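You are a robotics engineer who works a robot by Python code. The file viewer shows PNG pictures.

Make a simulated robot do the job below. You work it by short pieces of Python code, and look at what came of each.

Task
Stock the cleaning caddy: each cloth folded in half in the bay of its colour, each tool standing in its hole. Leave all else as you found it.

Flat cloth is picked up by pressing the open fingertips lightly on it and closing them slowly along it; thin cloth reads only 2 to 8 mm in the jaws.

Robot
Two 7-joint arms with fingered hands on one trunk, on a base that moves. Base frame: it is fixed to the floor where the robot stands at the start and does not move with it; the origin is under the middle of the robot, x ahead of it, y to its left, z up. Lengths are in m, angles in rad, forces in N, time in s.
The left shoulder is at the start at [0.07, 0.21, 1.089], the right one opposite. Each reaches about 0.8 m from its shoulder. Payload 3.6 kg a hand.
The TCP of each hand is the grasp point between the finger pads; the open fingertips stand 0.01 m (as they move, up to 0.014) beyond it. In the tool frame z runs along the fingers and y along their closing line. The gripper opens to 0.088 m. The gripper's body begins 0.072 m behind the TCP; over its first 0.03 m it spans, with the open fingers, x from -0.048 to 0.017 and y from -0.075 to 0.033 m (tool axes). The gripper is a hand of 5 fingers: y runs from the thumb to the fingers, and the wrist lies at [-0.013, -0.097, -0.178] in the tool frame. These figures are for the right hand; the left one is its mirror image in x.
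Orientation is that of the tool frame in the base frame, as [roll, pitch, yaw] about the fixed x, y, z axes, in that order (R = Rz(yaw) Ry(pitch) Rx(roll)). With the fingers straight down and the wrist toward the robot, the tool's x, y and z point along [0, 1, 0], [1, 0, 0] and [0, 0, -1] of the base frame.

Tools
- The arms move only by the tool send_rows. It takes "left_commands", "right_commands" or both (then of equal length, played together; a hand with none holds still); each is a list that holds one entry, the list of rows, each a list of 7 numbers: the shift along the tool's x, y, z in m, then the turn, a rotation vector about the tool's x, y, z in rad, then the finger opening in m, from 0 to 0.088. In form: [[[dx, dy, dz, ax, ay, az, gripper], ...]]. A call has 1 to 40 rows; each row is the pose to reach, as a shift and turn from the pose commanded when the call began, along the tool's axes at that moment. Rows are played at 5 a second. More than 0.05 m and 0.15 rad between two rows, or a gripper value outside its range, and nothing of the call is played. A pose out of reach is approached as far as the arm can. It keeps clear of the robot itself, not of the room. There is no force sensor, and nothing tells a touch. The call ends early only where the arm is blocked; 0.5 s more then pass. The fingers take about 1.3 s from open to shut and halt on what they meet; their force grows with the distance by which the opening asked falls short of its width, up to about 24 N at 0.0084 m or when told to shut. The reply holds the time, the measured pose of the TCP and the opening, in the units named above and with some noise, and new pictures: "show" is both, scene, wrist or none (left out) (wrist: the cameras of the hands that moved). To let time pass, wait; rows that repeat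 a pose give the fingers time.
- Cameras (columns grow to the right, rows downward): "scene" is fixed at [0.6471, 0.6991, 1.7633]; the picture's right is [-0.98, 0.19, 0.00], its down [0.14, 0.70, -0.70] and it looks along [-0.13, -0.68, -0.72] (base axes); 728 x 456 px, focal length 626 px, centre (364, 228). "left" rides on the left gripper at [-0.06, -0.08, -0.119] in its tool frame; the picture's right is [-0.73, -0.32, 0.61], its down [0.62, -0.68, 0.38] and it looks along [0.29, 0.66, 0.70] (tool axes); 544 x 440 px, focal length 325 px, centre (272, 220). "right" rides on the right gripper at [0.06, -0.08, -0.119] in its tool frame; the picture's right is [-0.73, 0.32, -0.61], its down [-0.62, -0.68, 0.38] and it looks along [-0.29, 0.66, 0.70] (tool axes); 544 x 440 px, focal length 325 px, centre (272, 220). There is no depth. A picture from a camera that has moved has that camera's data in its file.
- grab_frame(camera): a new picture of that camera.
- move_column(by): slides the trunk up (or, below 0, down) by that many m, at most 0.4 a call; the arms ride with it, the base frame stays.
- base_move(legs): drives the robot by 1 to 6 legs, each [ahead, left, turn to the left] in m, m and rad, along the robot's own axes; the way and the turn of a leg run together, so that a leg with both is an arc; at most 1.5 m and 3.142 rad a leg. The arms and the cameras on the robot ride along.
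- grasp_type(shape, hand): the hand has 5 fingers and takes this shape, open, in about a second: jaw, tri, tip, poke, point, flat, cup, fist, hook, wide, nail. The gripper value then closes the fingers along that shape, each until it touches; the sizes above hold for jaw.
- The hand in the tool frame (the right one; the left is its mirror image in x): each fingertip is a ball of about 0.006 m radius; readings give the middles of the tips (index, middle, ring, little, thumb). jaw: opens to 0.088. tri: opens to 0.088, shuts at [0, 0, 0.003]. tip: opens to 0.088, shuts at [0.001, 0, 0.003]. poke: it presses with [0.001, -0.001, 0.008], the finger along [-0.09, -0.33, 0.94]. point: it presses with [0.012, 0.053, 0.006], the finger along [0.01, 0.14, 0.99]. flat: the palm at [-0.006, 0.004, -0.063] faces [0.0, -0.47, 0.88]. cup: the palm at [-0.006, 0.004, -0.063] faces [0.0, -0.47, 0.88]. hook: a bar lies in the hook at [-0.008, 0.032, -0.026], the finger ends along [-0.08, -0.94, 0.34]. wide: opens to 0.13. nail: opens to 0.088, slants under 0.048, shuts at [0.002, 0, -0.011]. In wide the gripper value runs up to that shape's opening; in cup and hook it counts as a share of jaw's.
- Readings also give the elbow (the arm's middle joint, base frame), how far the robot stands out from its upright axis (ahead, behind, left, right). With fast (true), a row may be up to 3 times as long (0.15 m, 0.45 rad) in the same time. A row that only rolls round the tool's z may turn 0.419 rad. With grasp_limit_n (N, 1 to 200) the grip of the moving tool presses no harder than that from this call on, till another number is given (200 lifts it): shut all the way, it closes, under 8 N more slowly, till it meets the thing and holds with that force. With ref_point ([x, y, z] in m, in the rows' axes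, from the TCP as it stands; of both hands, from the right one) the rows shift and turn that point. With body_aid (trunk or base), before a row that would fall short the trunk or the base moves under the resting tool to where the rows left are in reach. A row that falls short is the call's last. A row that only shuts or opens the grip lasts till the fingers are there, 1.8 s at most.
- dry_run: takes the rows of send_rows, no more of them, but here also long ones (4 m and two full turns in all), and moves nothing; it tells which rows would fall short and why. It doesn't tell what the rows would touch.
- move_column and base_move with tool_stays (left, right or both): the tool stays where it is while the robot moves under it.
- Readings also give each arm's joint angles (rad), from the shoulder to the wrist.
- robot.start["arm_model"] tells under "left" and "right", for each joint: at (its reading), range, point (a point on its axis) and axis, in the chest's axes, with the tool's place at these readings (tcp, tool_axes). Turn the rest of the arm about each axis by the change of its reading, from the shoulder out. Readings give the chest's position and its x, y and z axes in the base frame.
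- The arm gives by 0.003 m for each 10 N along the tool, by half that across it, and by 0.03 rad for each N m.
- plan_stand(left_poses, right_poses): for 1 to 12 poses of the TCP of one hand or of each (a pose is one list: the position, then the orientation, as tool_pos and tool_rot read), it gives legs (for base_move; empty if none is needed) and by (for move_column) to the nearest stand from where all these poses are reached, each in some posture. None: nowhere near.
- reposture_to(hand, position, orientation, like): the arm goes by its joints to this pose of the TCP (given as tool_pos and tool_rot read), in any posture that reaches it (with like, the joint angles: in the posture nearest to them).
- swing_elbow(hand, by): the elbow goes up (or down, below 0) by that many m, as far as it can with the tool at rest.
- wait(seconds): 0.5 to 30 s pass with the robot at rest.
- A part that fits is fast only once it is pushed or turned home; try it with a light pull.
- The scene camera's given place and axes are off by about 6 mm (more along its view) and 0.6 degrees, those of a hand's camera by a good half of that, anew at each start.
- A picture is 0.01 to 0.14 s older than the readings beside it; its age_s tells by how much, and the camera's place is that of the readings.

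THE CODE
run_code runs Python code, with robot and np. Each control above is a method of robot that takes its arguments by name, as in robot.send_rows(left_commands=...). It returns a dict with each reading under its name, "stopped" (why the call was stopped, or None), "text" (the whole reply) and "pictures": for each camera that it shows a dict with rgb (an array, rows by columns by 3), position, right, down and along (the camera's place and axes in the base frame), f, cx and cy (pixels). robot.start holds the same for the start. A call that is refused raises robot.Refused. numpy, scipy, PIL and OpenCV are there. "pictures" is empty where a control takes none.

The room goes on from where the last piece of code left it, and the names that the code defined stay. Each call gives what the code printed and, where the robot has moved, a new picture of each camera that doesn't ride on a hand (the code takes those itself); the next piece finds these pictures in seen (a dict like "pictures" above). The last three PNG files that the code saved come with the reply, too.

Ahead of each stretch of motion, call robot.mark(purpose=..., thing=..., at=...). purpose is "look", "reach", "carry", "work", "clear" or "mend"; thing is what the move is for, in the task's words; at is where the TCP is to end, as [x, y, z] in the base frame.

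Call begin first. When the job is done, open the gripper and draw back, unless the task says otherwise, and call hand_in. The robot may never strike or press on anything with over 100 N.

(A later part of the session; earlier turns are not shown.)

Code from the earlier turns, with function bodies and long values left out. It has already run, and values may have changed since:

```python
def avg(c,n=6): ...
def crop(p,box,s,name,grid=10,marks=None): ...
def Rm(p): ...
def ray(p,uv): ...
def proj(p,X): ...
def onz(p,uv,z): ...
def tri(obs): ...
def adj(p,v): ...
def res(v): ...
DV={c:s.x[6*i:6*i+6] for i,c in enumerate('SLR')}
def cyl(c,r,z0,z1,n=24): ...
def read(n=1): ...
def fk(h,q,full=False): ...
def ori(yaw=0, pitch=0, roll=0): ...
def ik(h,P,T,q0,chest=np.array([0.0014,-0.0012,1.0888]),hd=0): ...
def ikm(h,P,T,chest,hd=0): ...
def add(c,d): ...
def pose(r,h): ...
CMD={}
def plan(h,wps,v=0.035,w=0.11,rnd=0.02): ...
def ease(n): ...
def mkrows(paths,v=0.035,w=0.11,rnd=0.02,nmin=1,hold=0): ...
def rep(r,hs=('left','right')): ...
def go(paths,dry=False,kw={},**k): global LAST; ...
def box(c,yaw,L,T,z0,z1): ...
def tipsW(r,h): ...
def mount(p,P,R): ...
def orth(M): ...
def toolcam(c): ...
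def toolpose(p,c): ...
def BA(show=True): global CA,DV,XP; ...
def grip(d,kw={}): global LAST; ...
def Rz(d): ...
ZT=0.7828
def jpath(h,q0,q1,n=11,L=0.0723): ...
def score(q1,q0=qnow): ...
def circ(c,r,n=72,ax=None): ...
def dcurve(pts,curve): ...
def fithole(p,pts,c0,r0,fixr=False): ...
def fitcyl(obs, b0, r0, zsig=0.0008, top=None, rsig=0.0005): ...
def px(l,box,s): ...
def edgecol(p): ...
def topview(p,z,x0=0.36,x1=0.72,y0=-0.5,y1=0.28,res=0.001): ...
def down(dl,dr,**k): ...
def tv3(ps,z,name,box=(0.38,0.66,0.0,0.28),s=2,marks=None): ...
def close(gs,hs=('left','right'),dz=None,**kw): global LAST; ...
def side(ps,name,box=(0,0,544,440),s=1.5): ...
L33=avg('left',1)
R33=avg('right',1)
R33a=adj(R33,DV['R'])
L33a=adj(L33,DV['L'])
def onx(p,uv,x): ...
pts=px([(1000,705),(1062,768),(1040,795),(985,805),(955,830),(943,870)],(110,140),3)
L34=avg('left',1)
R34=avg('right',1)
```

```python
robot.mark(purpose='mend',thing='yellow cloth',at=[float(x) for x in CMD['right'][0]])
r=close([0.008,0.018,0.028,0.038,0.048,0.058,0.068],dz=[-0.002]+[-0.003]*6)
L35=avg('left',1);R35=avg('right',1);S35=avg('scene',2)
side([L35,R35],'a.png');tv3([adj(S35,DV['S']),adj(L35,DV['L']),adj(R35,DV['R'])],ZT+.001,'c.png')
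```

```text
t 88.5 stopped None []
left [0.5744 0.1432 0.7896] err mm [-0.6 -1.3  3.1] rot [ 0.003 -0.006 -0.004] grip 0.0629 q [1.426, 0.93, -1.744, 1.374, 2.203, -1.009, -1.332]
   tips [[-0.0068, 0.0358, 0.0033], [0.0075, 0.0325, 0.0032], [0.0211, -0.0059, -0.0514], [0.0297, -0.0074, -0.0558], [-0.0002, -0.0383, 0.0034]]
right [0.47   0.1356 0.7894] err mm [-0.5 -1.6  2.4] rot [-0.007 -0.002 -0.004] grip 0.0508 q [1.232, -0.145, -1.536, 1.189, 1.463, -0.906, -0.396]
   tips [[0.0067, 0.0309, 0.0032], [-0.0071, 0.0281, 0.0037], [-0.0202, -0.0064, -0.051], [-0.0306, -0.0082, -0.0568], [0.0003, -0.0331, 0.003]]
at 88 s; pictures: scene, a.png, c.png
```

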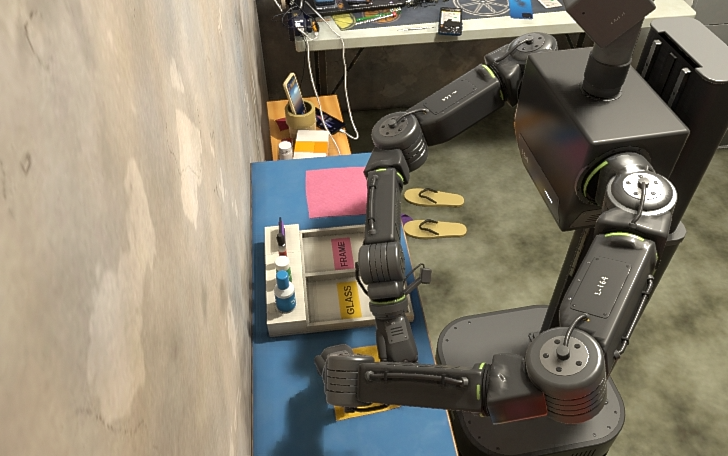

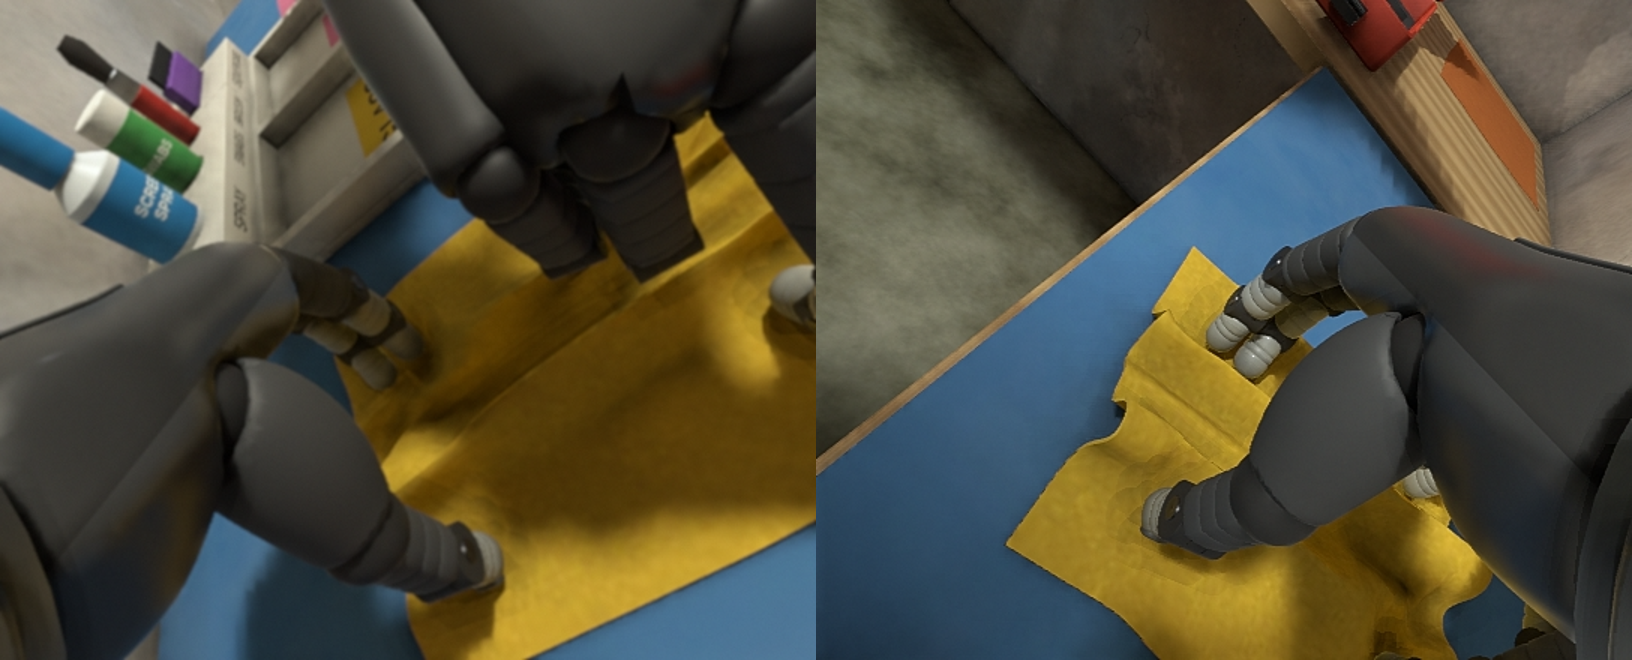

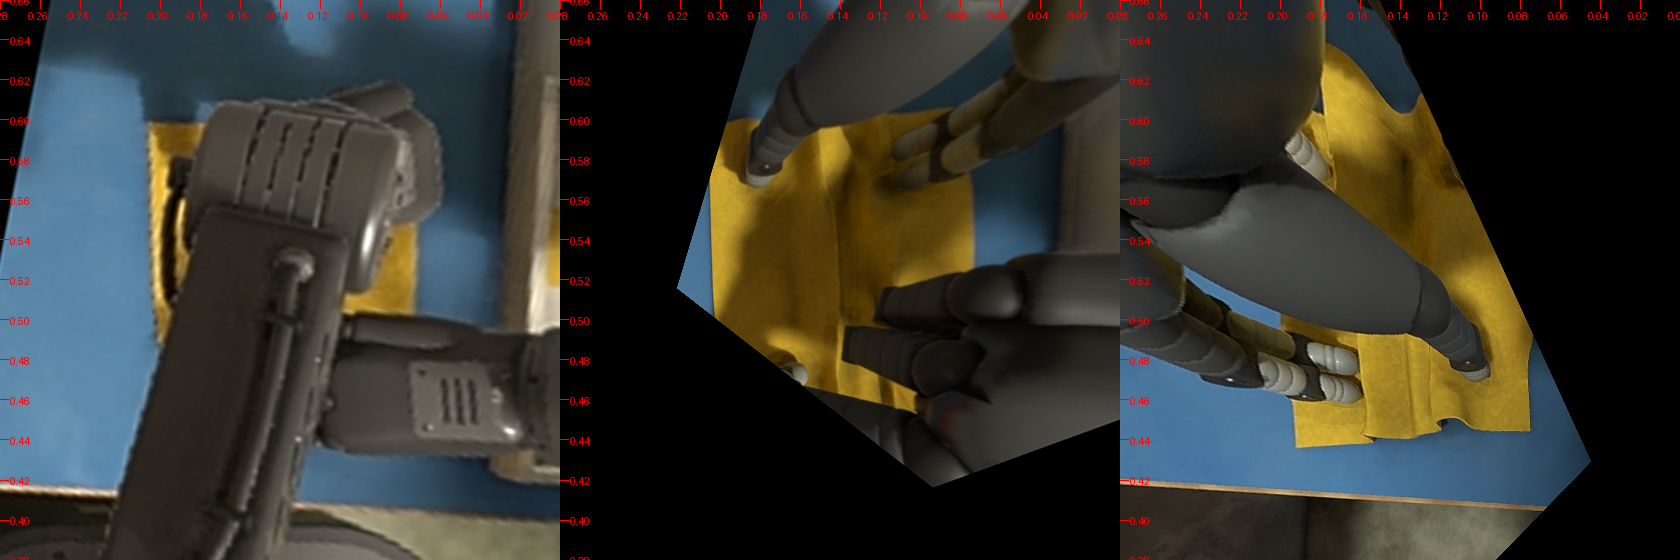

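```python
r=close([0.078,0.088,0.088,0.088])
L36=avg('left',1);R36=avg('right',1);S36=avg('scene',2)
side([L36,R36],'a.png');tv3([adj(S36,DV['S']),adj(L36,DV['L']),adj(R36,DV['R'])],ZT+.001,'c.png')
```

```text
t 91.1 stopped None []
left [0.5741 0.1427 0.7895] err mm [-0.9 -1.8  3. ] rot [-0.002 -0.004 -0.004] grip 0.088 q [1.422, 0.93, -1.744, 1.374, 2.206, -1.005, -1.335]
   tips [[-0.0073, 0.0487, 0.0019], [0.0086, 0.0525, 0.002], [0.0203, -0.0069, -0.0468], [0.0307, -0.0065, -0.0514], [0.0001, -0.0512, 0.0004]]
right [0.4694 0.1353 0.7896] err mm [-1.1 -1.9  2.6] rot [ 0.003 -0.002 -0.006] grip 0.0856 q [1.225, -0.141, -1.534, 1.194, 1.459, -0.895, -0.398]
   tips [[0.0069, 0.049, 0.0021], [-0.0079, 0.0513, 0.0032], [-0.021, -0.0059, -0.0475], [-0.0307, -0.0073, -0.0522], [-0.0001, -0.0511, 0.0014]]
at 91 s; pictures: scene, a.png, c.png
```

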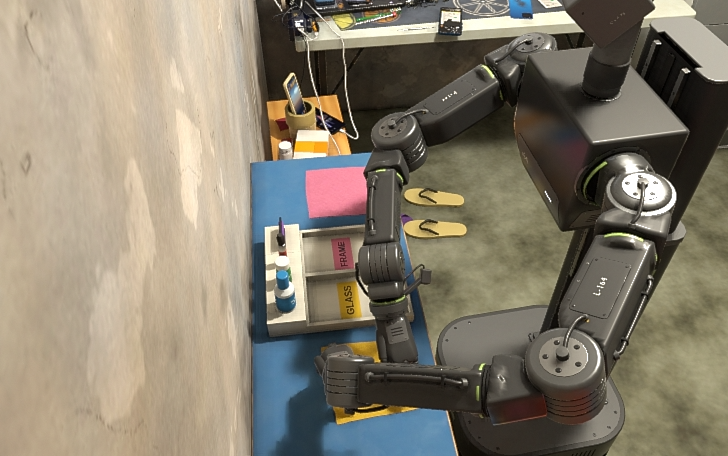

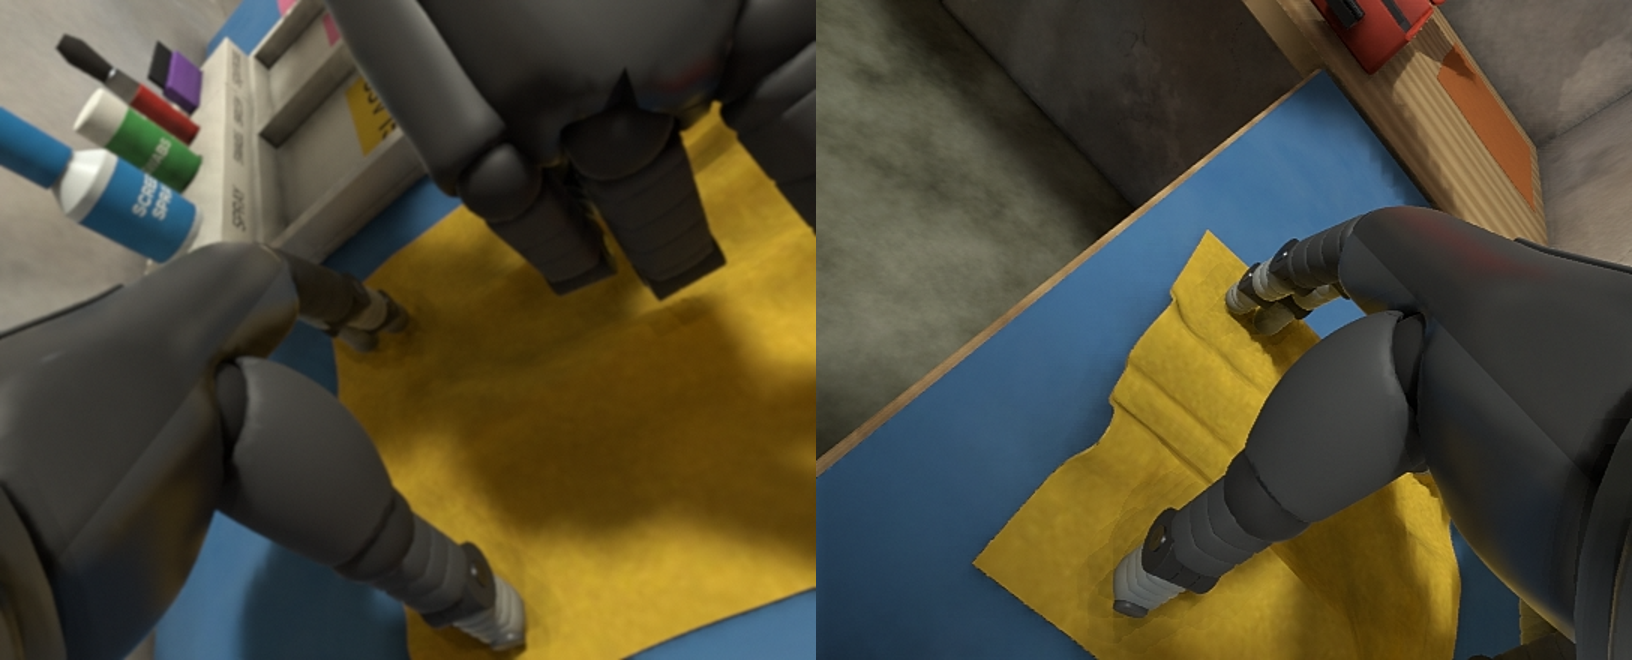

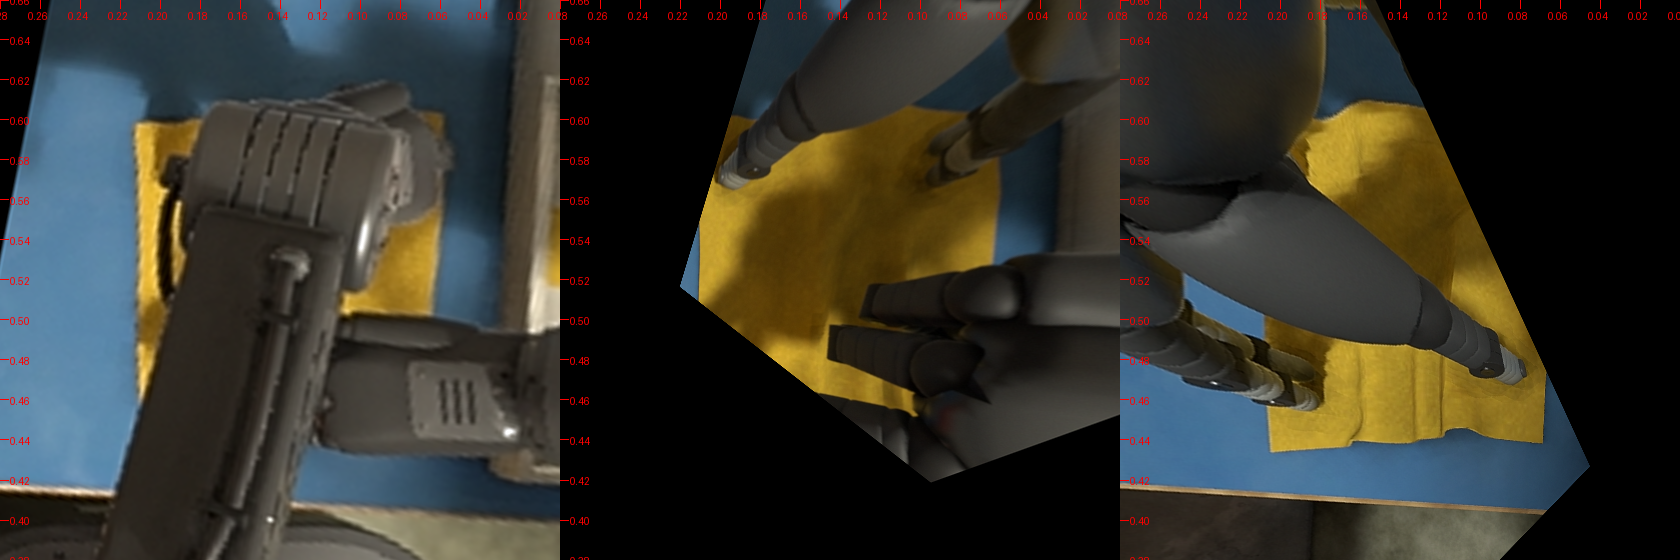

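```python
R36=avg('right',4);crop(R36,(100,140,330,400),5,'a.png',20);crop(R35,(100,140,330,400),5,'b.png',20)
```

```text
at 91 s; pictures: a.png, b.png
```

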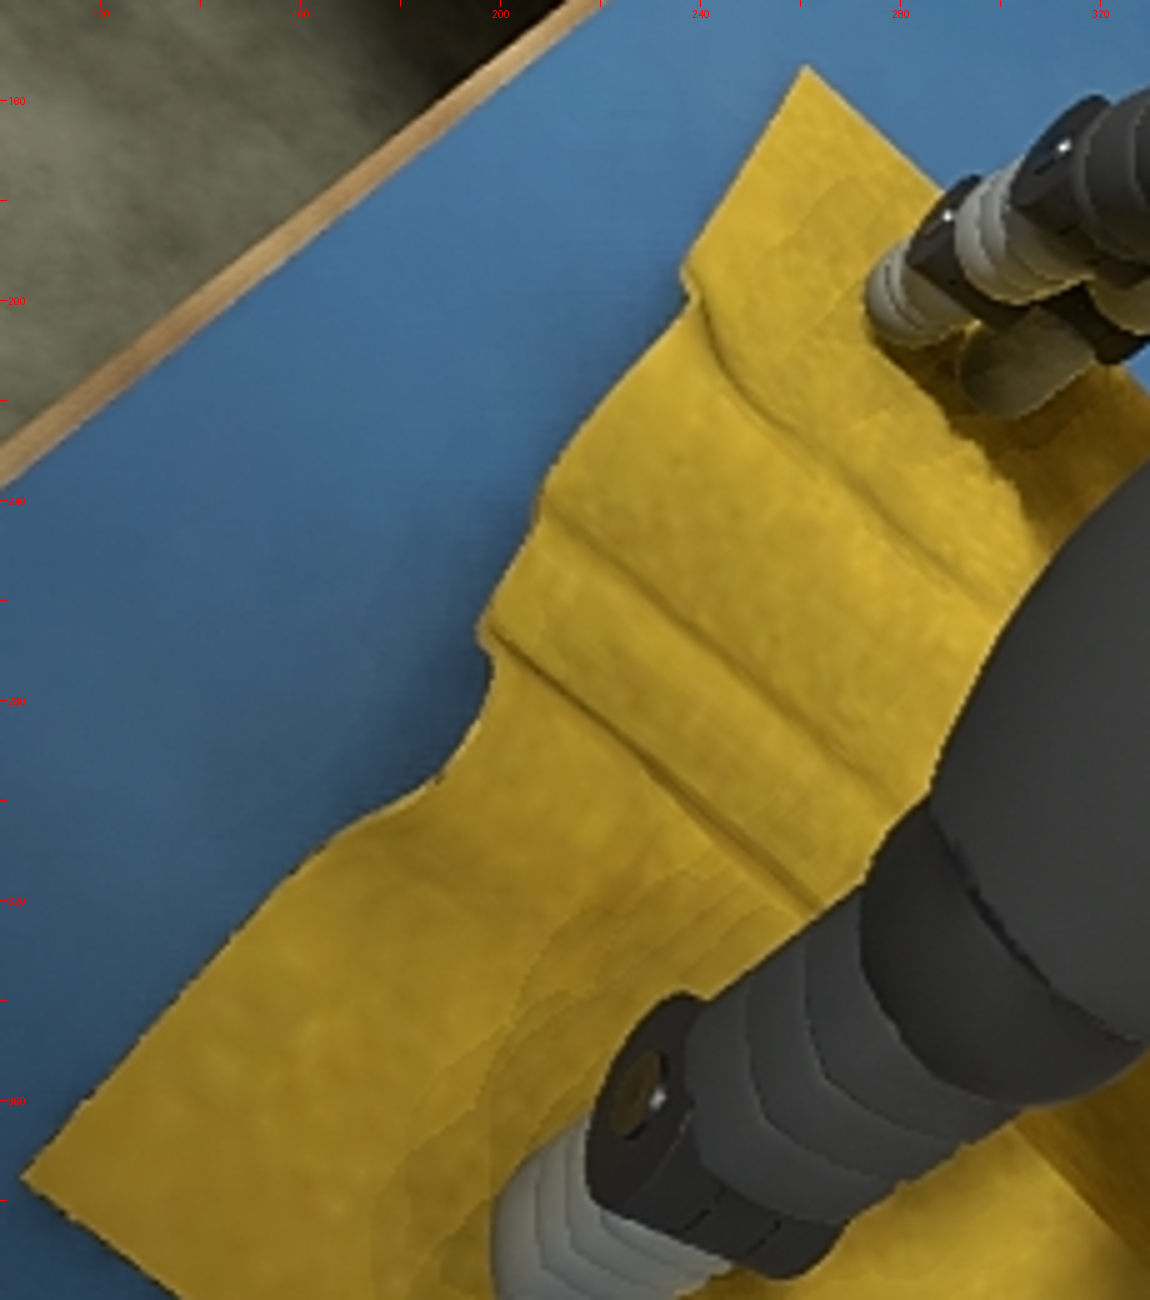

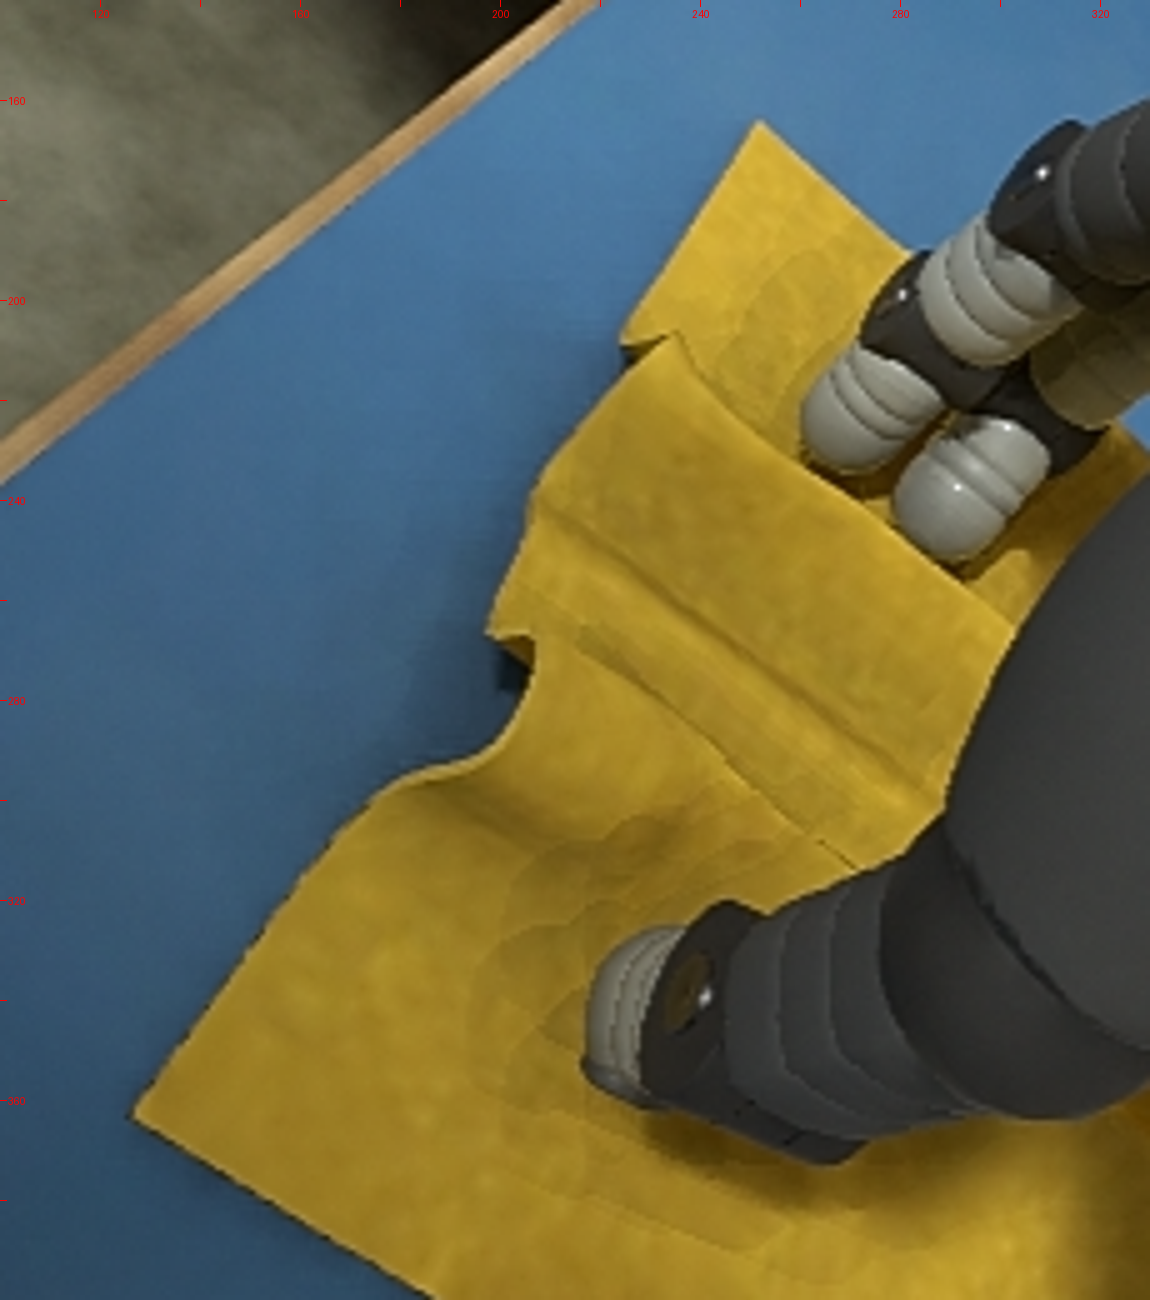

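```python
cr=CMD['right'][0].copy()
t=np.array([0.462,0.137,0.7862])
robot.mark(purpose='mend',thing='yellow cloth',at=[float(x) for x in t])
r=go({'right':[(cr+[0,0,0.012],),(t+[0,0,0.016],None,0.058),(t+[0,0,0.0155],),(t,)]},v=0.007,rnd=0.001,hold=0)
r=close([0.066,0.074,0.082,0.088,0.088],hs=('right',),dz=[0,0,-0.0005,-0.0015,-0.0015])
L37=avg('left',1);R37=avg('right',1);S37=avg('scene',2)
side([L37,R37],'a.png');tv3([adj(S37,DV['S']),adj(L37,DV['L']),adj(R37,DV['R'])],ZT+.001,'c.png')
```

```text
t 93.3 stopped None []
right [0.4609 0.1366 0.7911] err mm [-1.1 -0.4  4.9] rot [-0.005 -0.004 -0.005] grip 0.043 q [1.243, -0.14, -1.56, 1.227, 1.454, -0.888, -0.353]
   tips [[0.0067, 0.0262, 0.0026], [-0.0082, 0.0247, 0.0024], [-0.0211, -0.0052, -0.05], [-0.0301, -0.007, -0.0547], [0.0002, -0.0276, 0.0031]]
t 96.7 stopped None []
right [0.461  0.1387 0.7887] err mm [-1.   1.7  4. ] rot [ 0.002 -0.002 -0.003] grip 0.0858 q [1.236, -0.136, -1.56, 1.227, 1.452, -0.88, -0.358]
   tips [[0.0067, 0.0485, 0.0024], [-0.0068, 0.0522, 0.0018], [-0.0208, -0.007, -0.0464], [-0.0304, -0.0066, -0.0522], [-0.0002, -0.0502, 0.0001]]
at 97 s; pictures: scene, a.png, c.png
```

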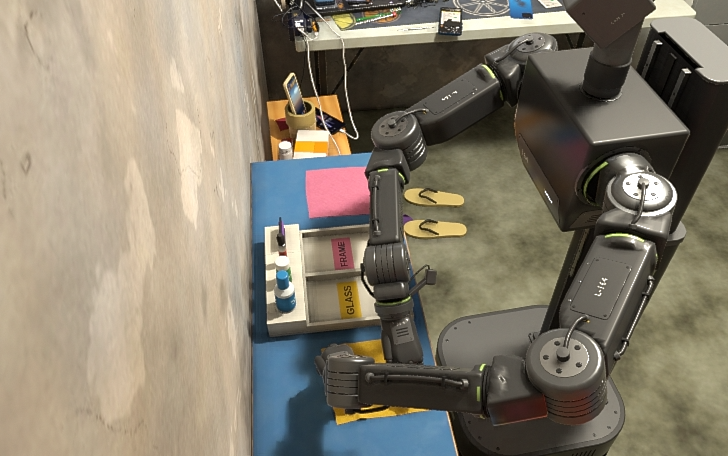

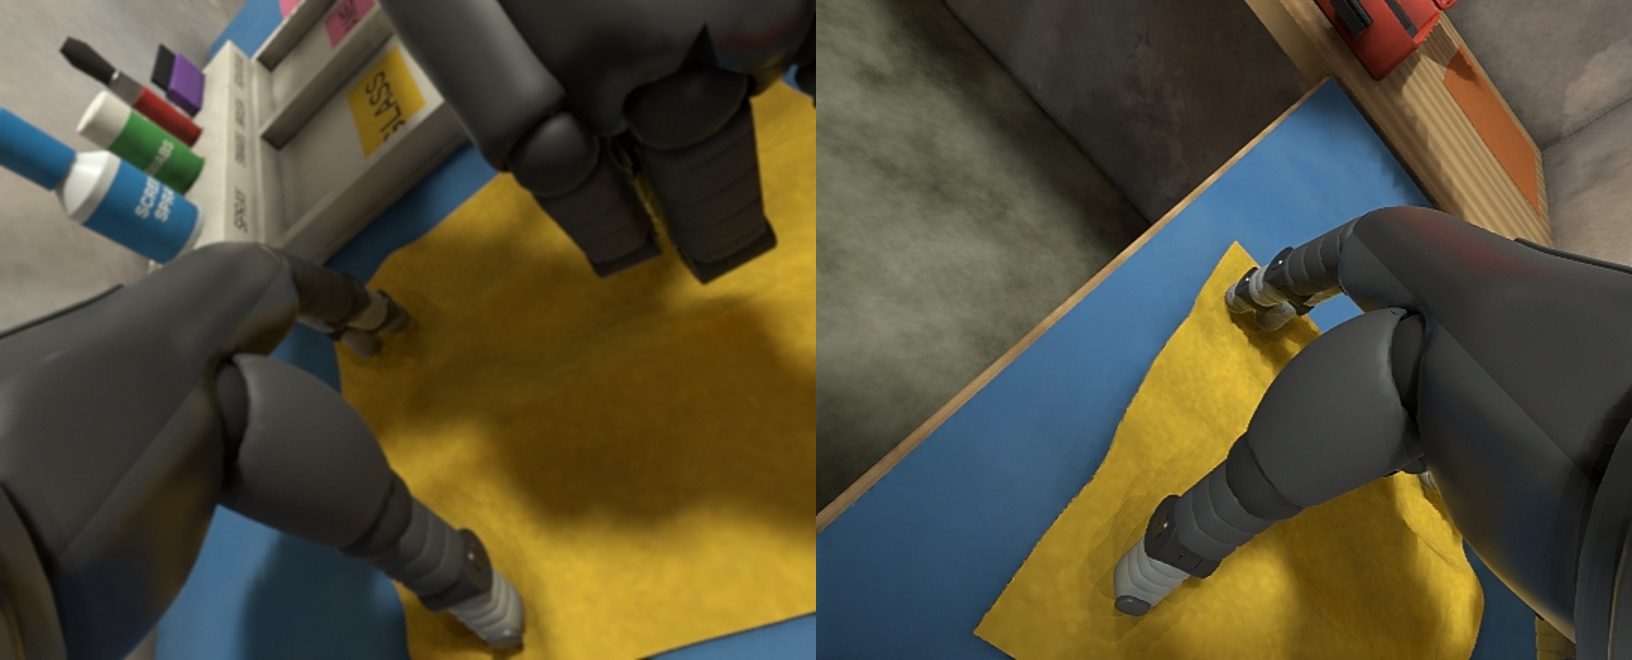

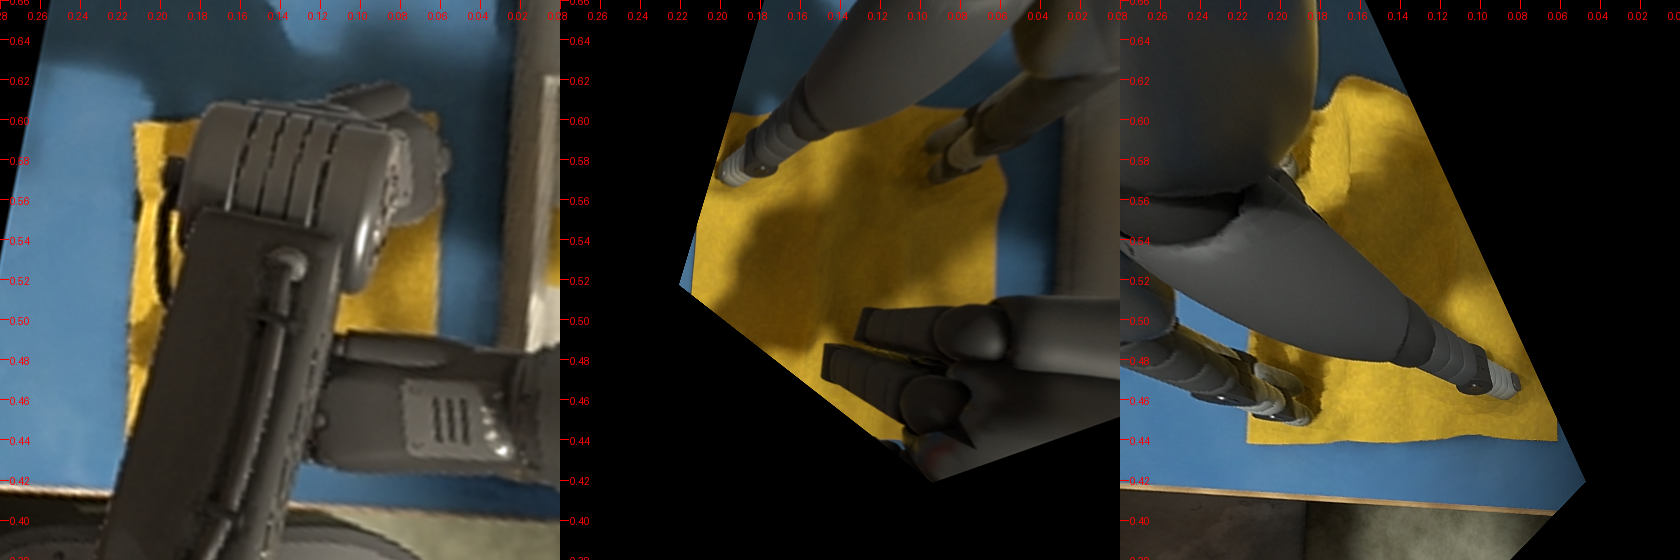

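```python
cl=CMD['left'][0].copy();cr=CMD['right'][0].copy()
tl=np.array([0.5755,0.1362,0.7865]);tr=np.array([0.471,0.1392,0.787])
robot.mark(purpose='mend',thing='yellow cloth',at=[float(x) for x in tr])
r=go({'left':[(cl+[0,0,0.012],),(tl+[0,0,0.022],ori(-1.5-90,1.0),0.037)],'right':[(cr+[0,0,0.012],),(tr+[0,0,0.022],ori(-1.5+90,1.2),0.037)]},v=0.008,w=0.05,rnd=0.001,hold=2)
L38=avg('left',1);R38=avg('right',1);S38=avg('scene',2)
side([L38,R38],'a.png');tv3([adj(S38,DV['S']),adj(L38,DV['L']),adj(R38,DV['R'])],ZT+.001,'c.png',marks=[tl,tr])
```

```text
t 99.1 stopped None []
left [0.575  0.1365 0.8092] err mm [-0.5  0.3  0.7] rot [-0.002  0.     0.003] grip 0.0367 q [1.477, 0.904, -1.754, 1.358, 2.248, -1.093, -1.389]
   tips [[-0.0067, 0.0238, 0.0022], [0.0072, 0.024, 0.0032], [0.0217, -0.0056, -0.0458], [0.0307, -0.0068, -0.0504], [0.0, -0.026, 0.003]]
right [0.4717 0.1397 0.8094] err mm [0.7 0.5 0.4] rot [-0.002  0.     0.002] grip 0.0356 q [1.281, -0.124, -1.543, 1.267, 1.401, -0.887, -0.204]
   tips [[0.0069, 0.0241, 0.0037], [-0.0075, 0.0248, 0.0032], [-0.0208, -0.007, -0.0464], [-0.0309, -0.0071, -0.0515], [-0.0004, -0.026, 0.0035]]
at 99 s; pictures: scene, a.png, c.png
```

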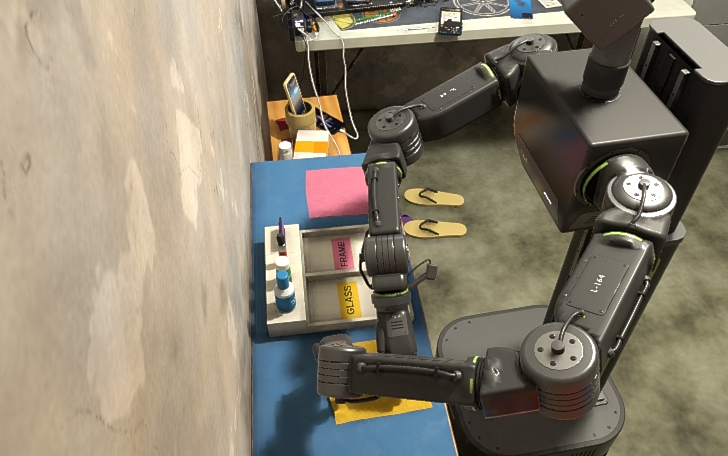

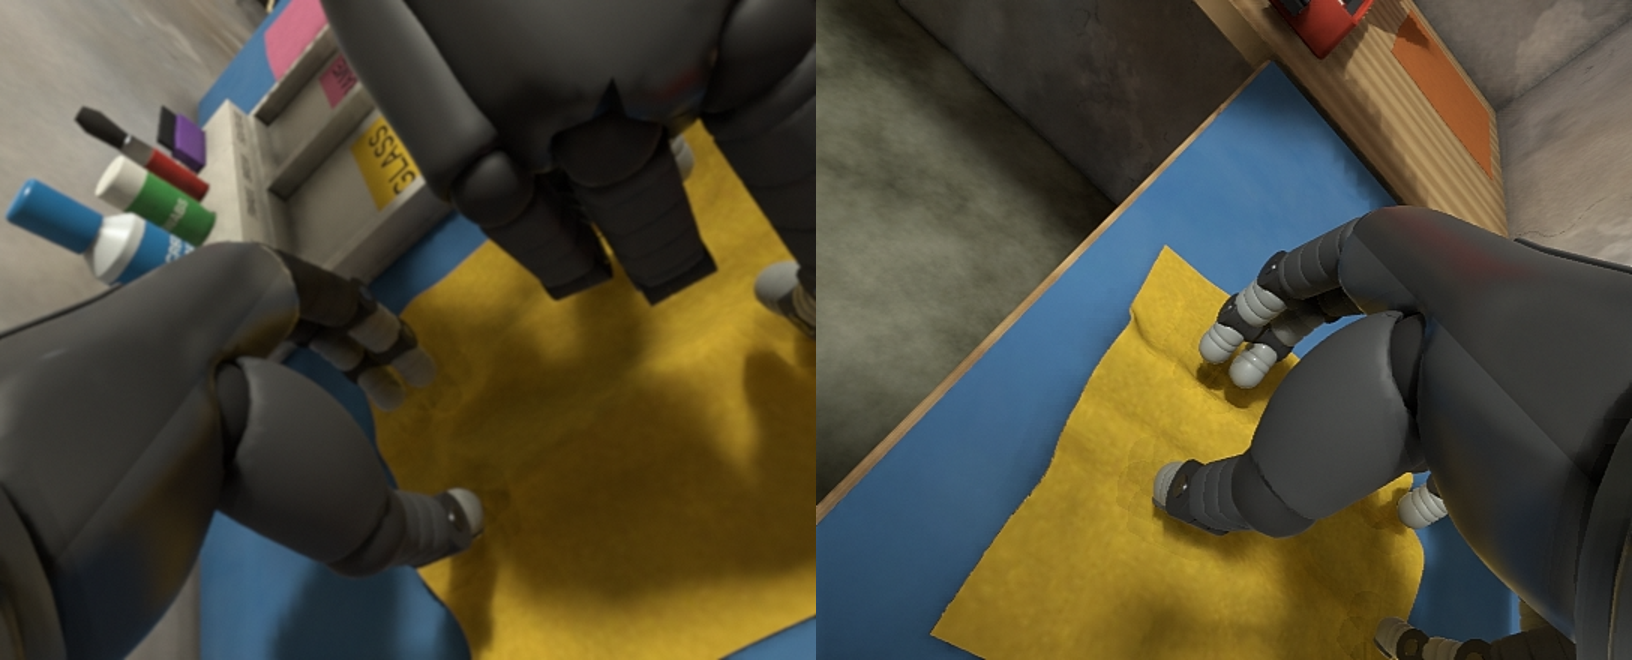

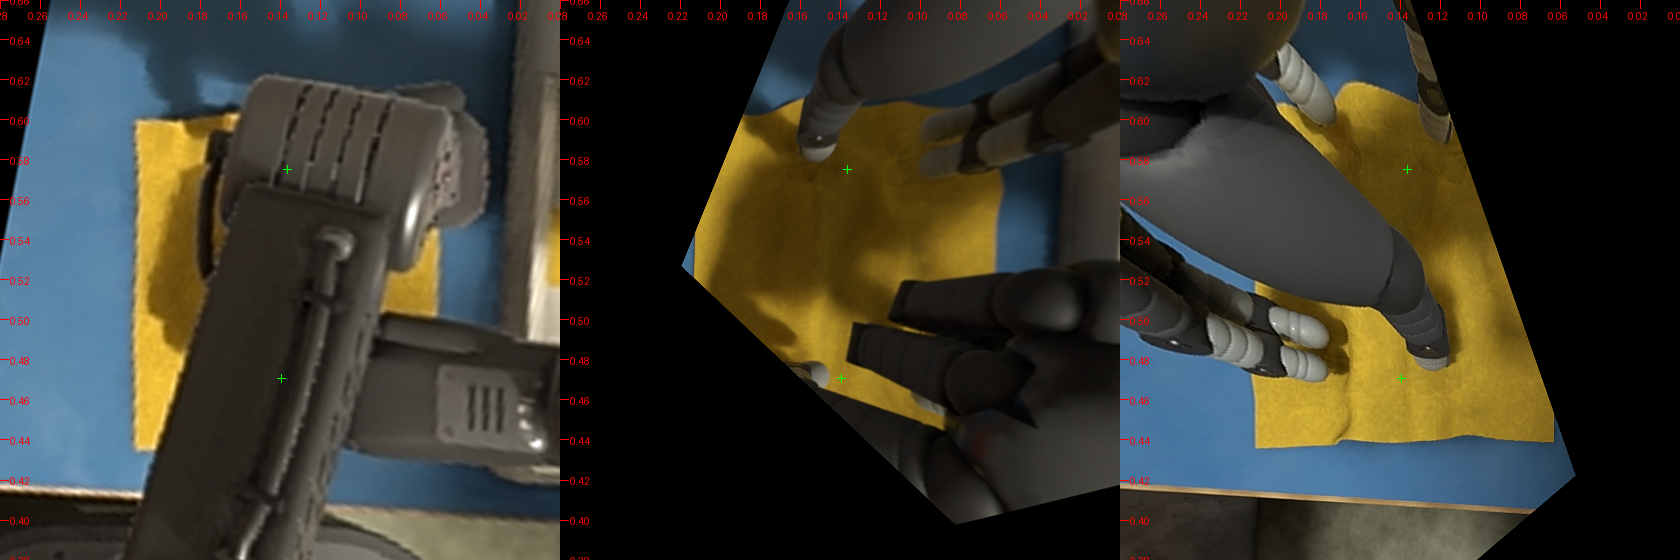

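```python
tl=np.array([0.5755,0.1358,0.7865]);tr=np.array([0.471,0.138,0.787])
r=go({'left':[(tl,)],'right':[(tr,)]},v=0.007)
robot.mark(purpose='work',thing='yellow cloth',at=[float(x) for x in tr])
r=close([0.032,0.027,0.022,0.017],grasp_limit_n=15)
L39=avg('left',1);R39=avg('right',1);S39=avg('scene',1)
side([L39,R39],'a.png');tv3([adj(S39,DV['S']),adj(L39,DV['L']),adj(R39,DV['R'])],ZT+.001,'c.png',marks=[tl,tr])
```

```text
t 100.4 stopped None []
left [0.5757 0.1339 0.7912] err mm [ 0.2 -1.9  4.7] rot [-0.001 -0.002  0.003] grip 0.0372 q [1.431, 0.887, -1.749, 1.326, 2.243, -1.072, -1.421]
   tips [[-0.0067, 0.0238, 0.0022], [0.0072, 0.024, 0.0032], [0.0217, -0.0056, -0.0458], [0.0308, -0.0065, -0.0519], [0.0004, -0.025, 0.002]]
right [0.4699 0.1378 0.7909] err mm [-1.1 -0.2  3.9] rot [-0.001 -0.002  0.005] grip 0.0356 q [1.26, -0.129, -1.581, 1.239, 1.405, -0.845, -0.225]
   tips [[0.0069, 0.0241, 0.0037], [-0.0075, 0.0248, 0.0032], [-0.0208, -0.007, -0.0464], [-0.0309, -0.0071, -0.0515], [-0.0004, -0.026, 0.0035]]
t 103.0 stopped None []
left [0.5752 0.1329 0.7896] err mm [-0.3 -2.9  3.1] rot [-0.007  0.     0.004] grip 0.0149 q [1.428, 0.885, -1.745, 1.323, 2.248, -1.072, -1.426]
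   tips [[-0.0071, 0.014, 0.003], [0.0073, 0.0112, 0.0029], [0.022, -0.0062, -0.0511], [0.0299, -0.0057, -0.0557], [-0.0002, -0.0071, 0.0011]]
right [0.4705 0.1391 0.7887] err mm [-0.5  1.1  1.7] rot [0.005 0.001 0.003] grip 0.0148 q [1.257, -0.127, -1.581, 1.239, 1.405, -0.838, -0.227]
   tips [[0.0071, 0.0139, 0.0028], [-0.0072, 0.0128, 0.002], [-0.0202, -0.006, -0.0508], [-0.0298, -0.0062, -0.0561], [0.0008, -0.0068, 0.0005]]
at 103 s; pictures: scene, a.png, c.png
```

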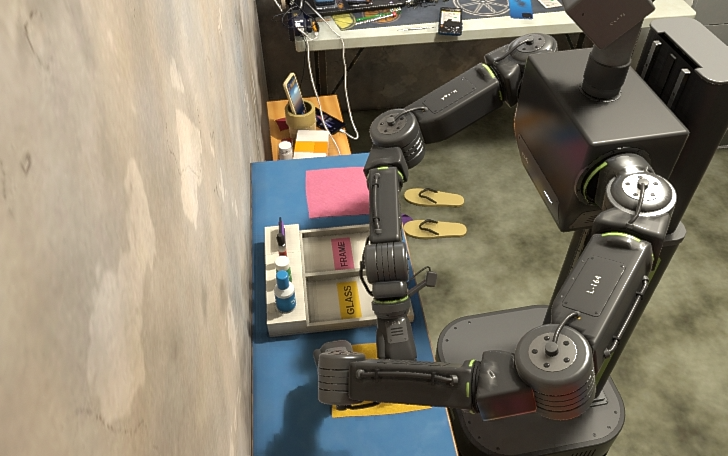

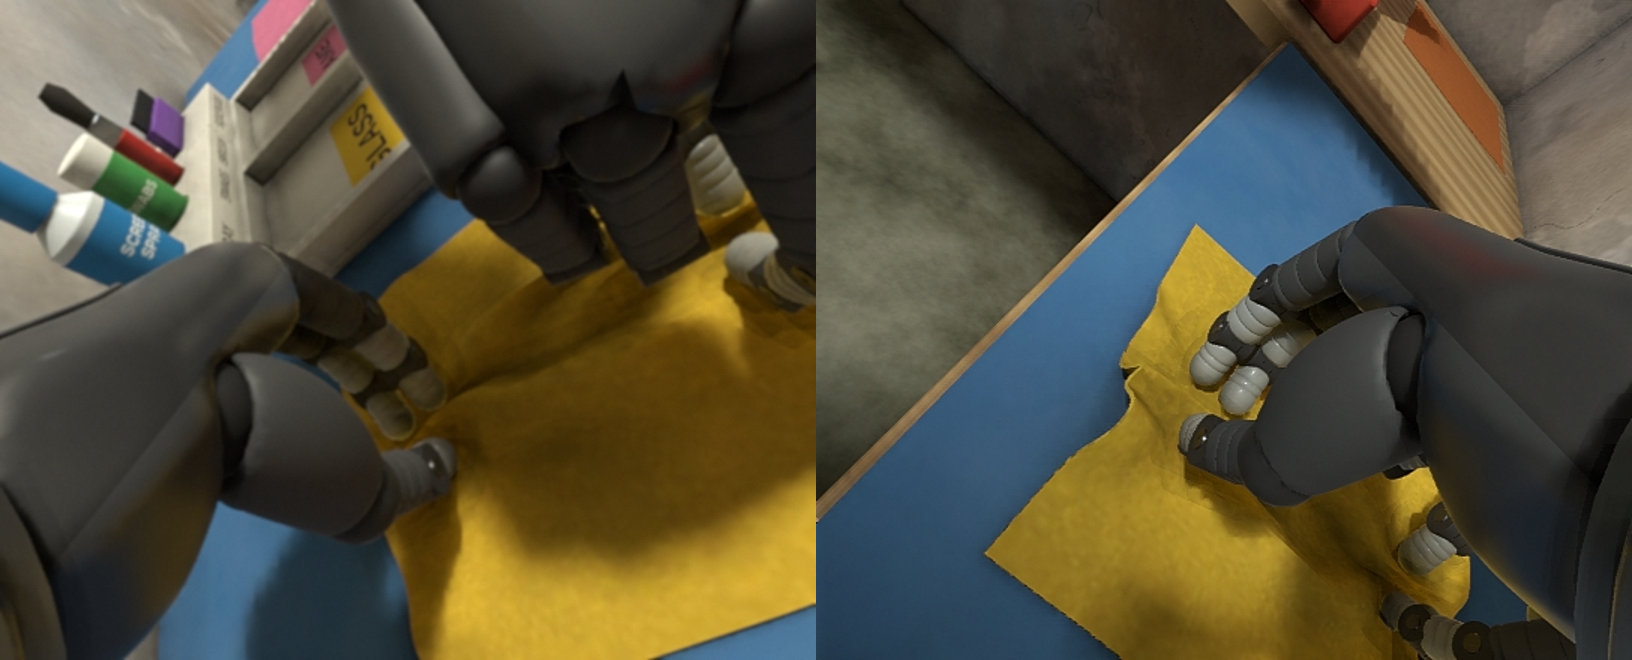

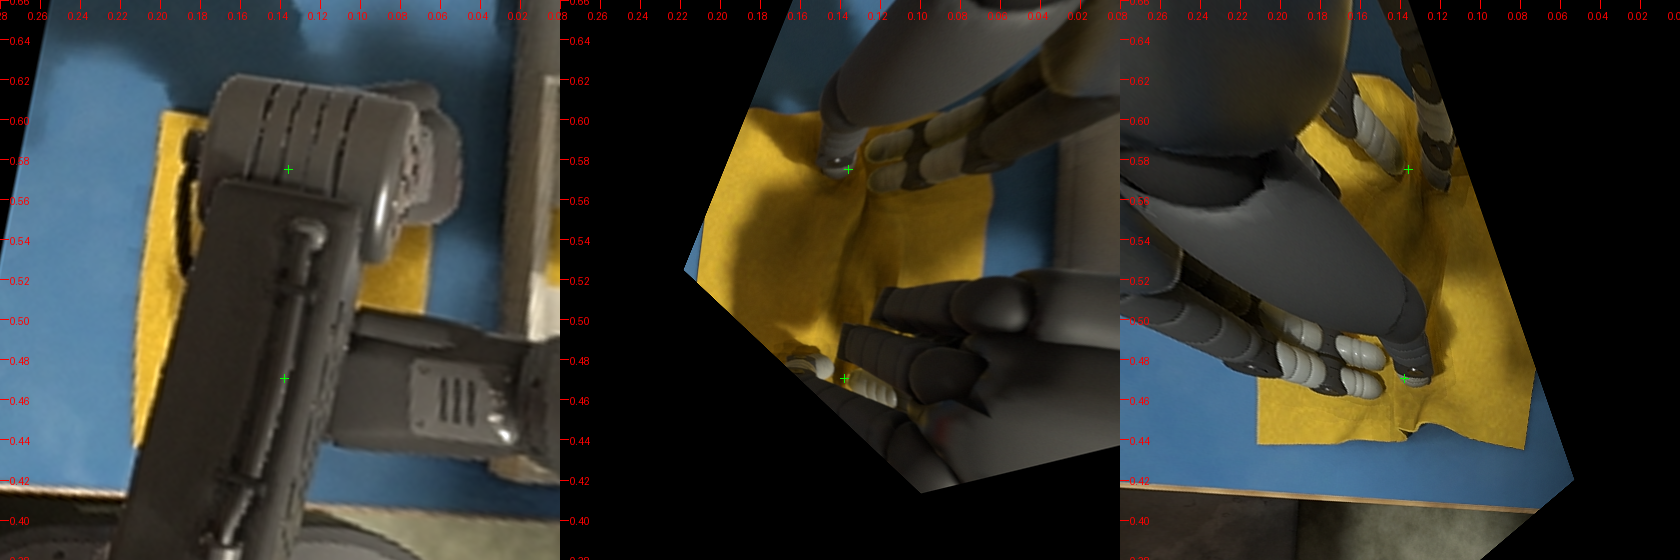

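```python
L39=avg('left',3);R39=avg('right',3)
def bright(p,g=0.7):
    q=dict(p);q['rgb']=(255*(p['rgb']/255.)**g).astype(np.uint8);return q
crop(bright(L39),(220,160,480,380),5,'a.png',20);crop(R39,(170,190,460,440),4,'b.png',20)
```

```text
at 103 s; pictures: a.png, b.png
```

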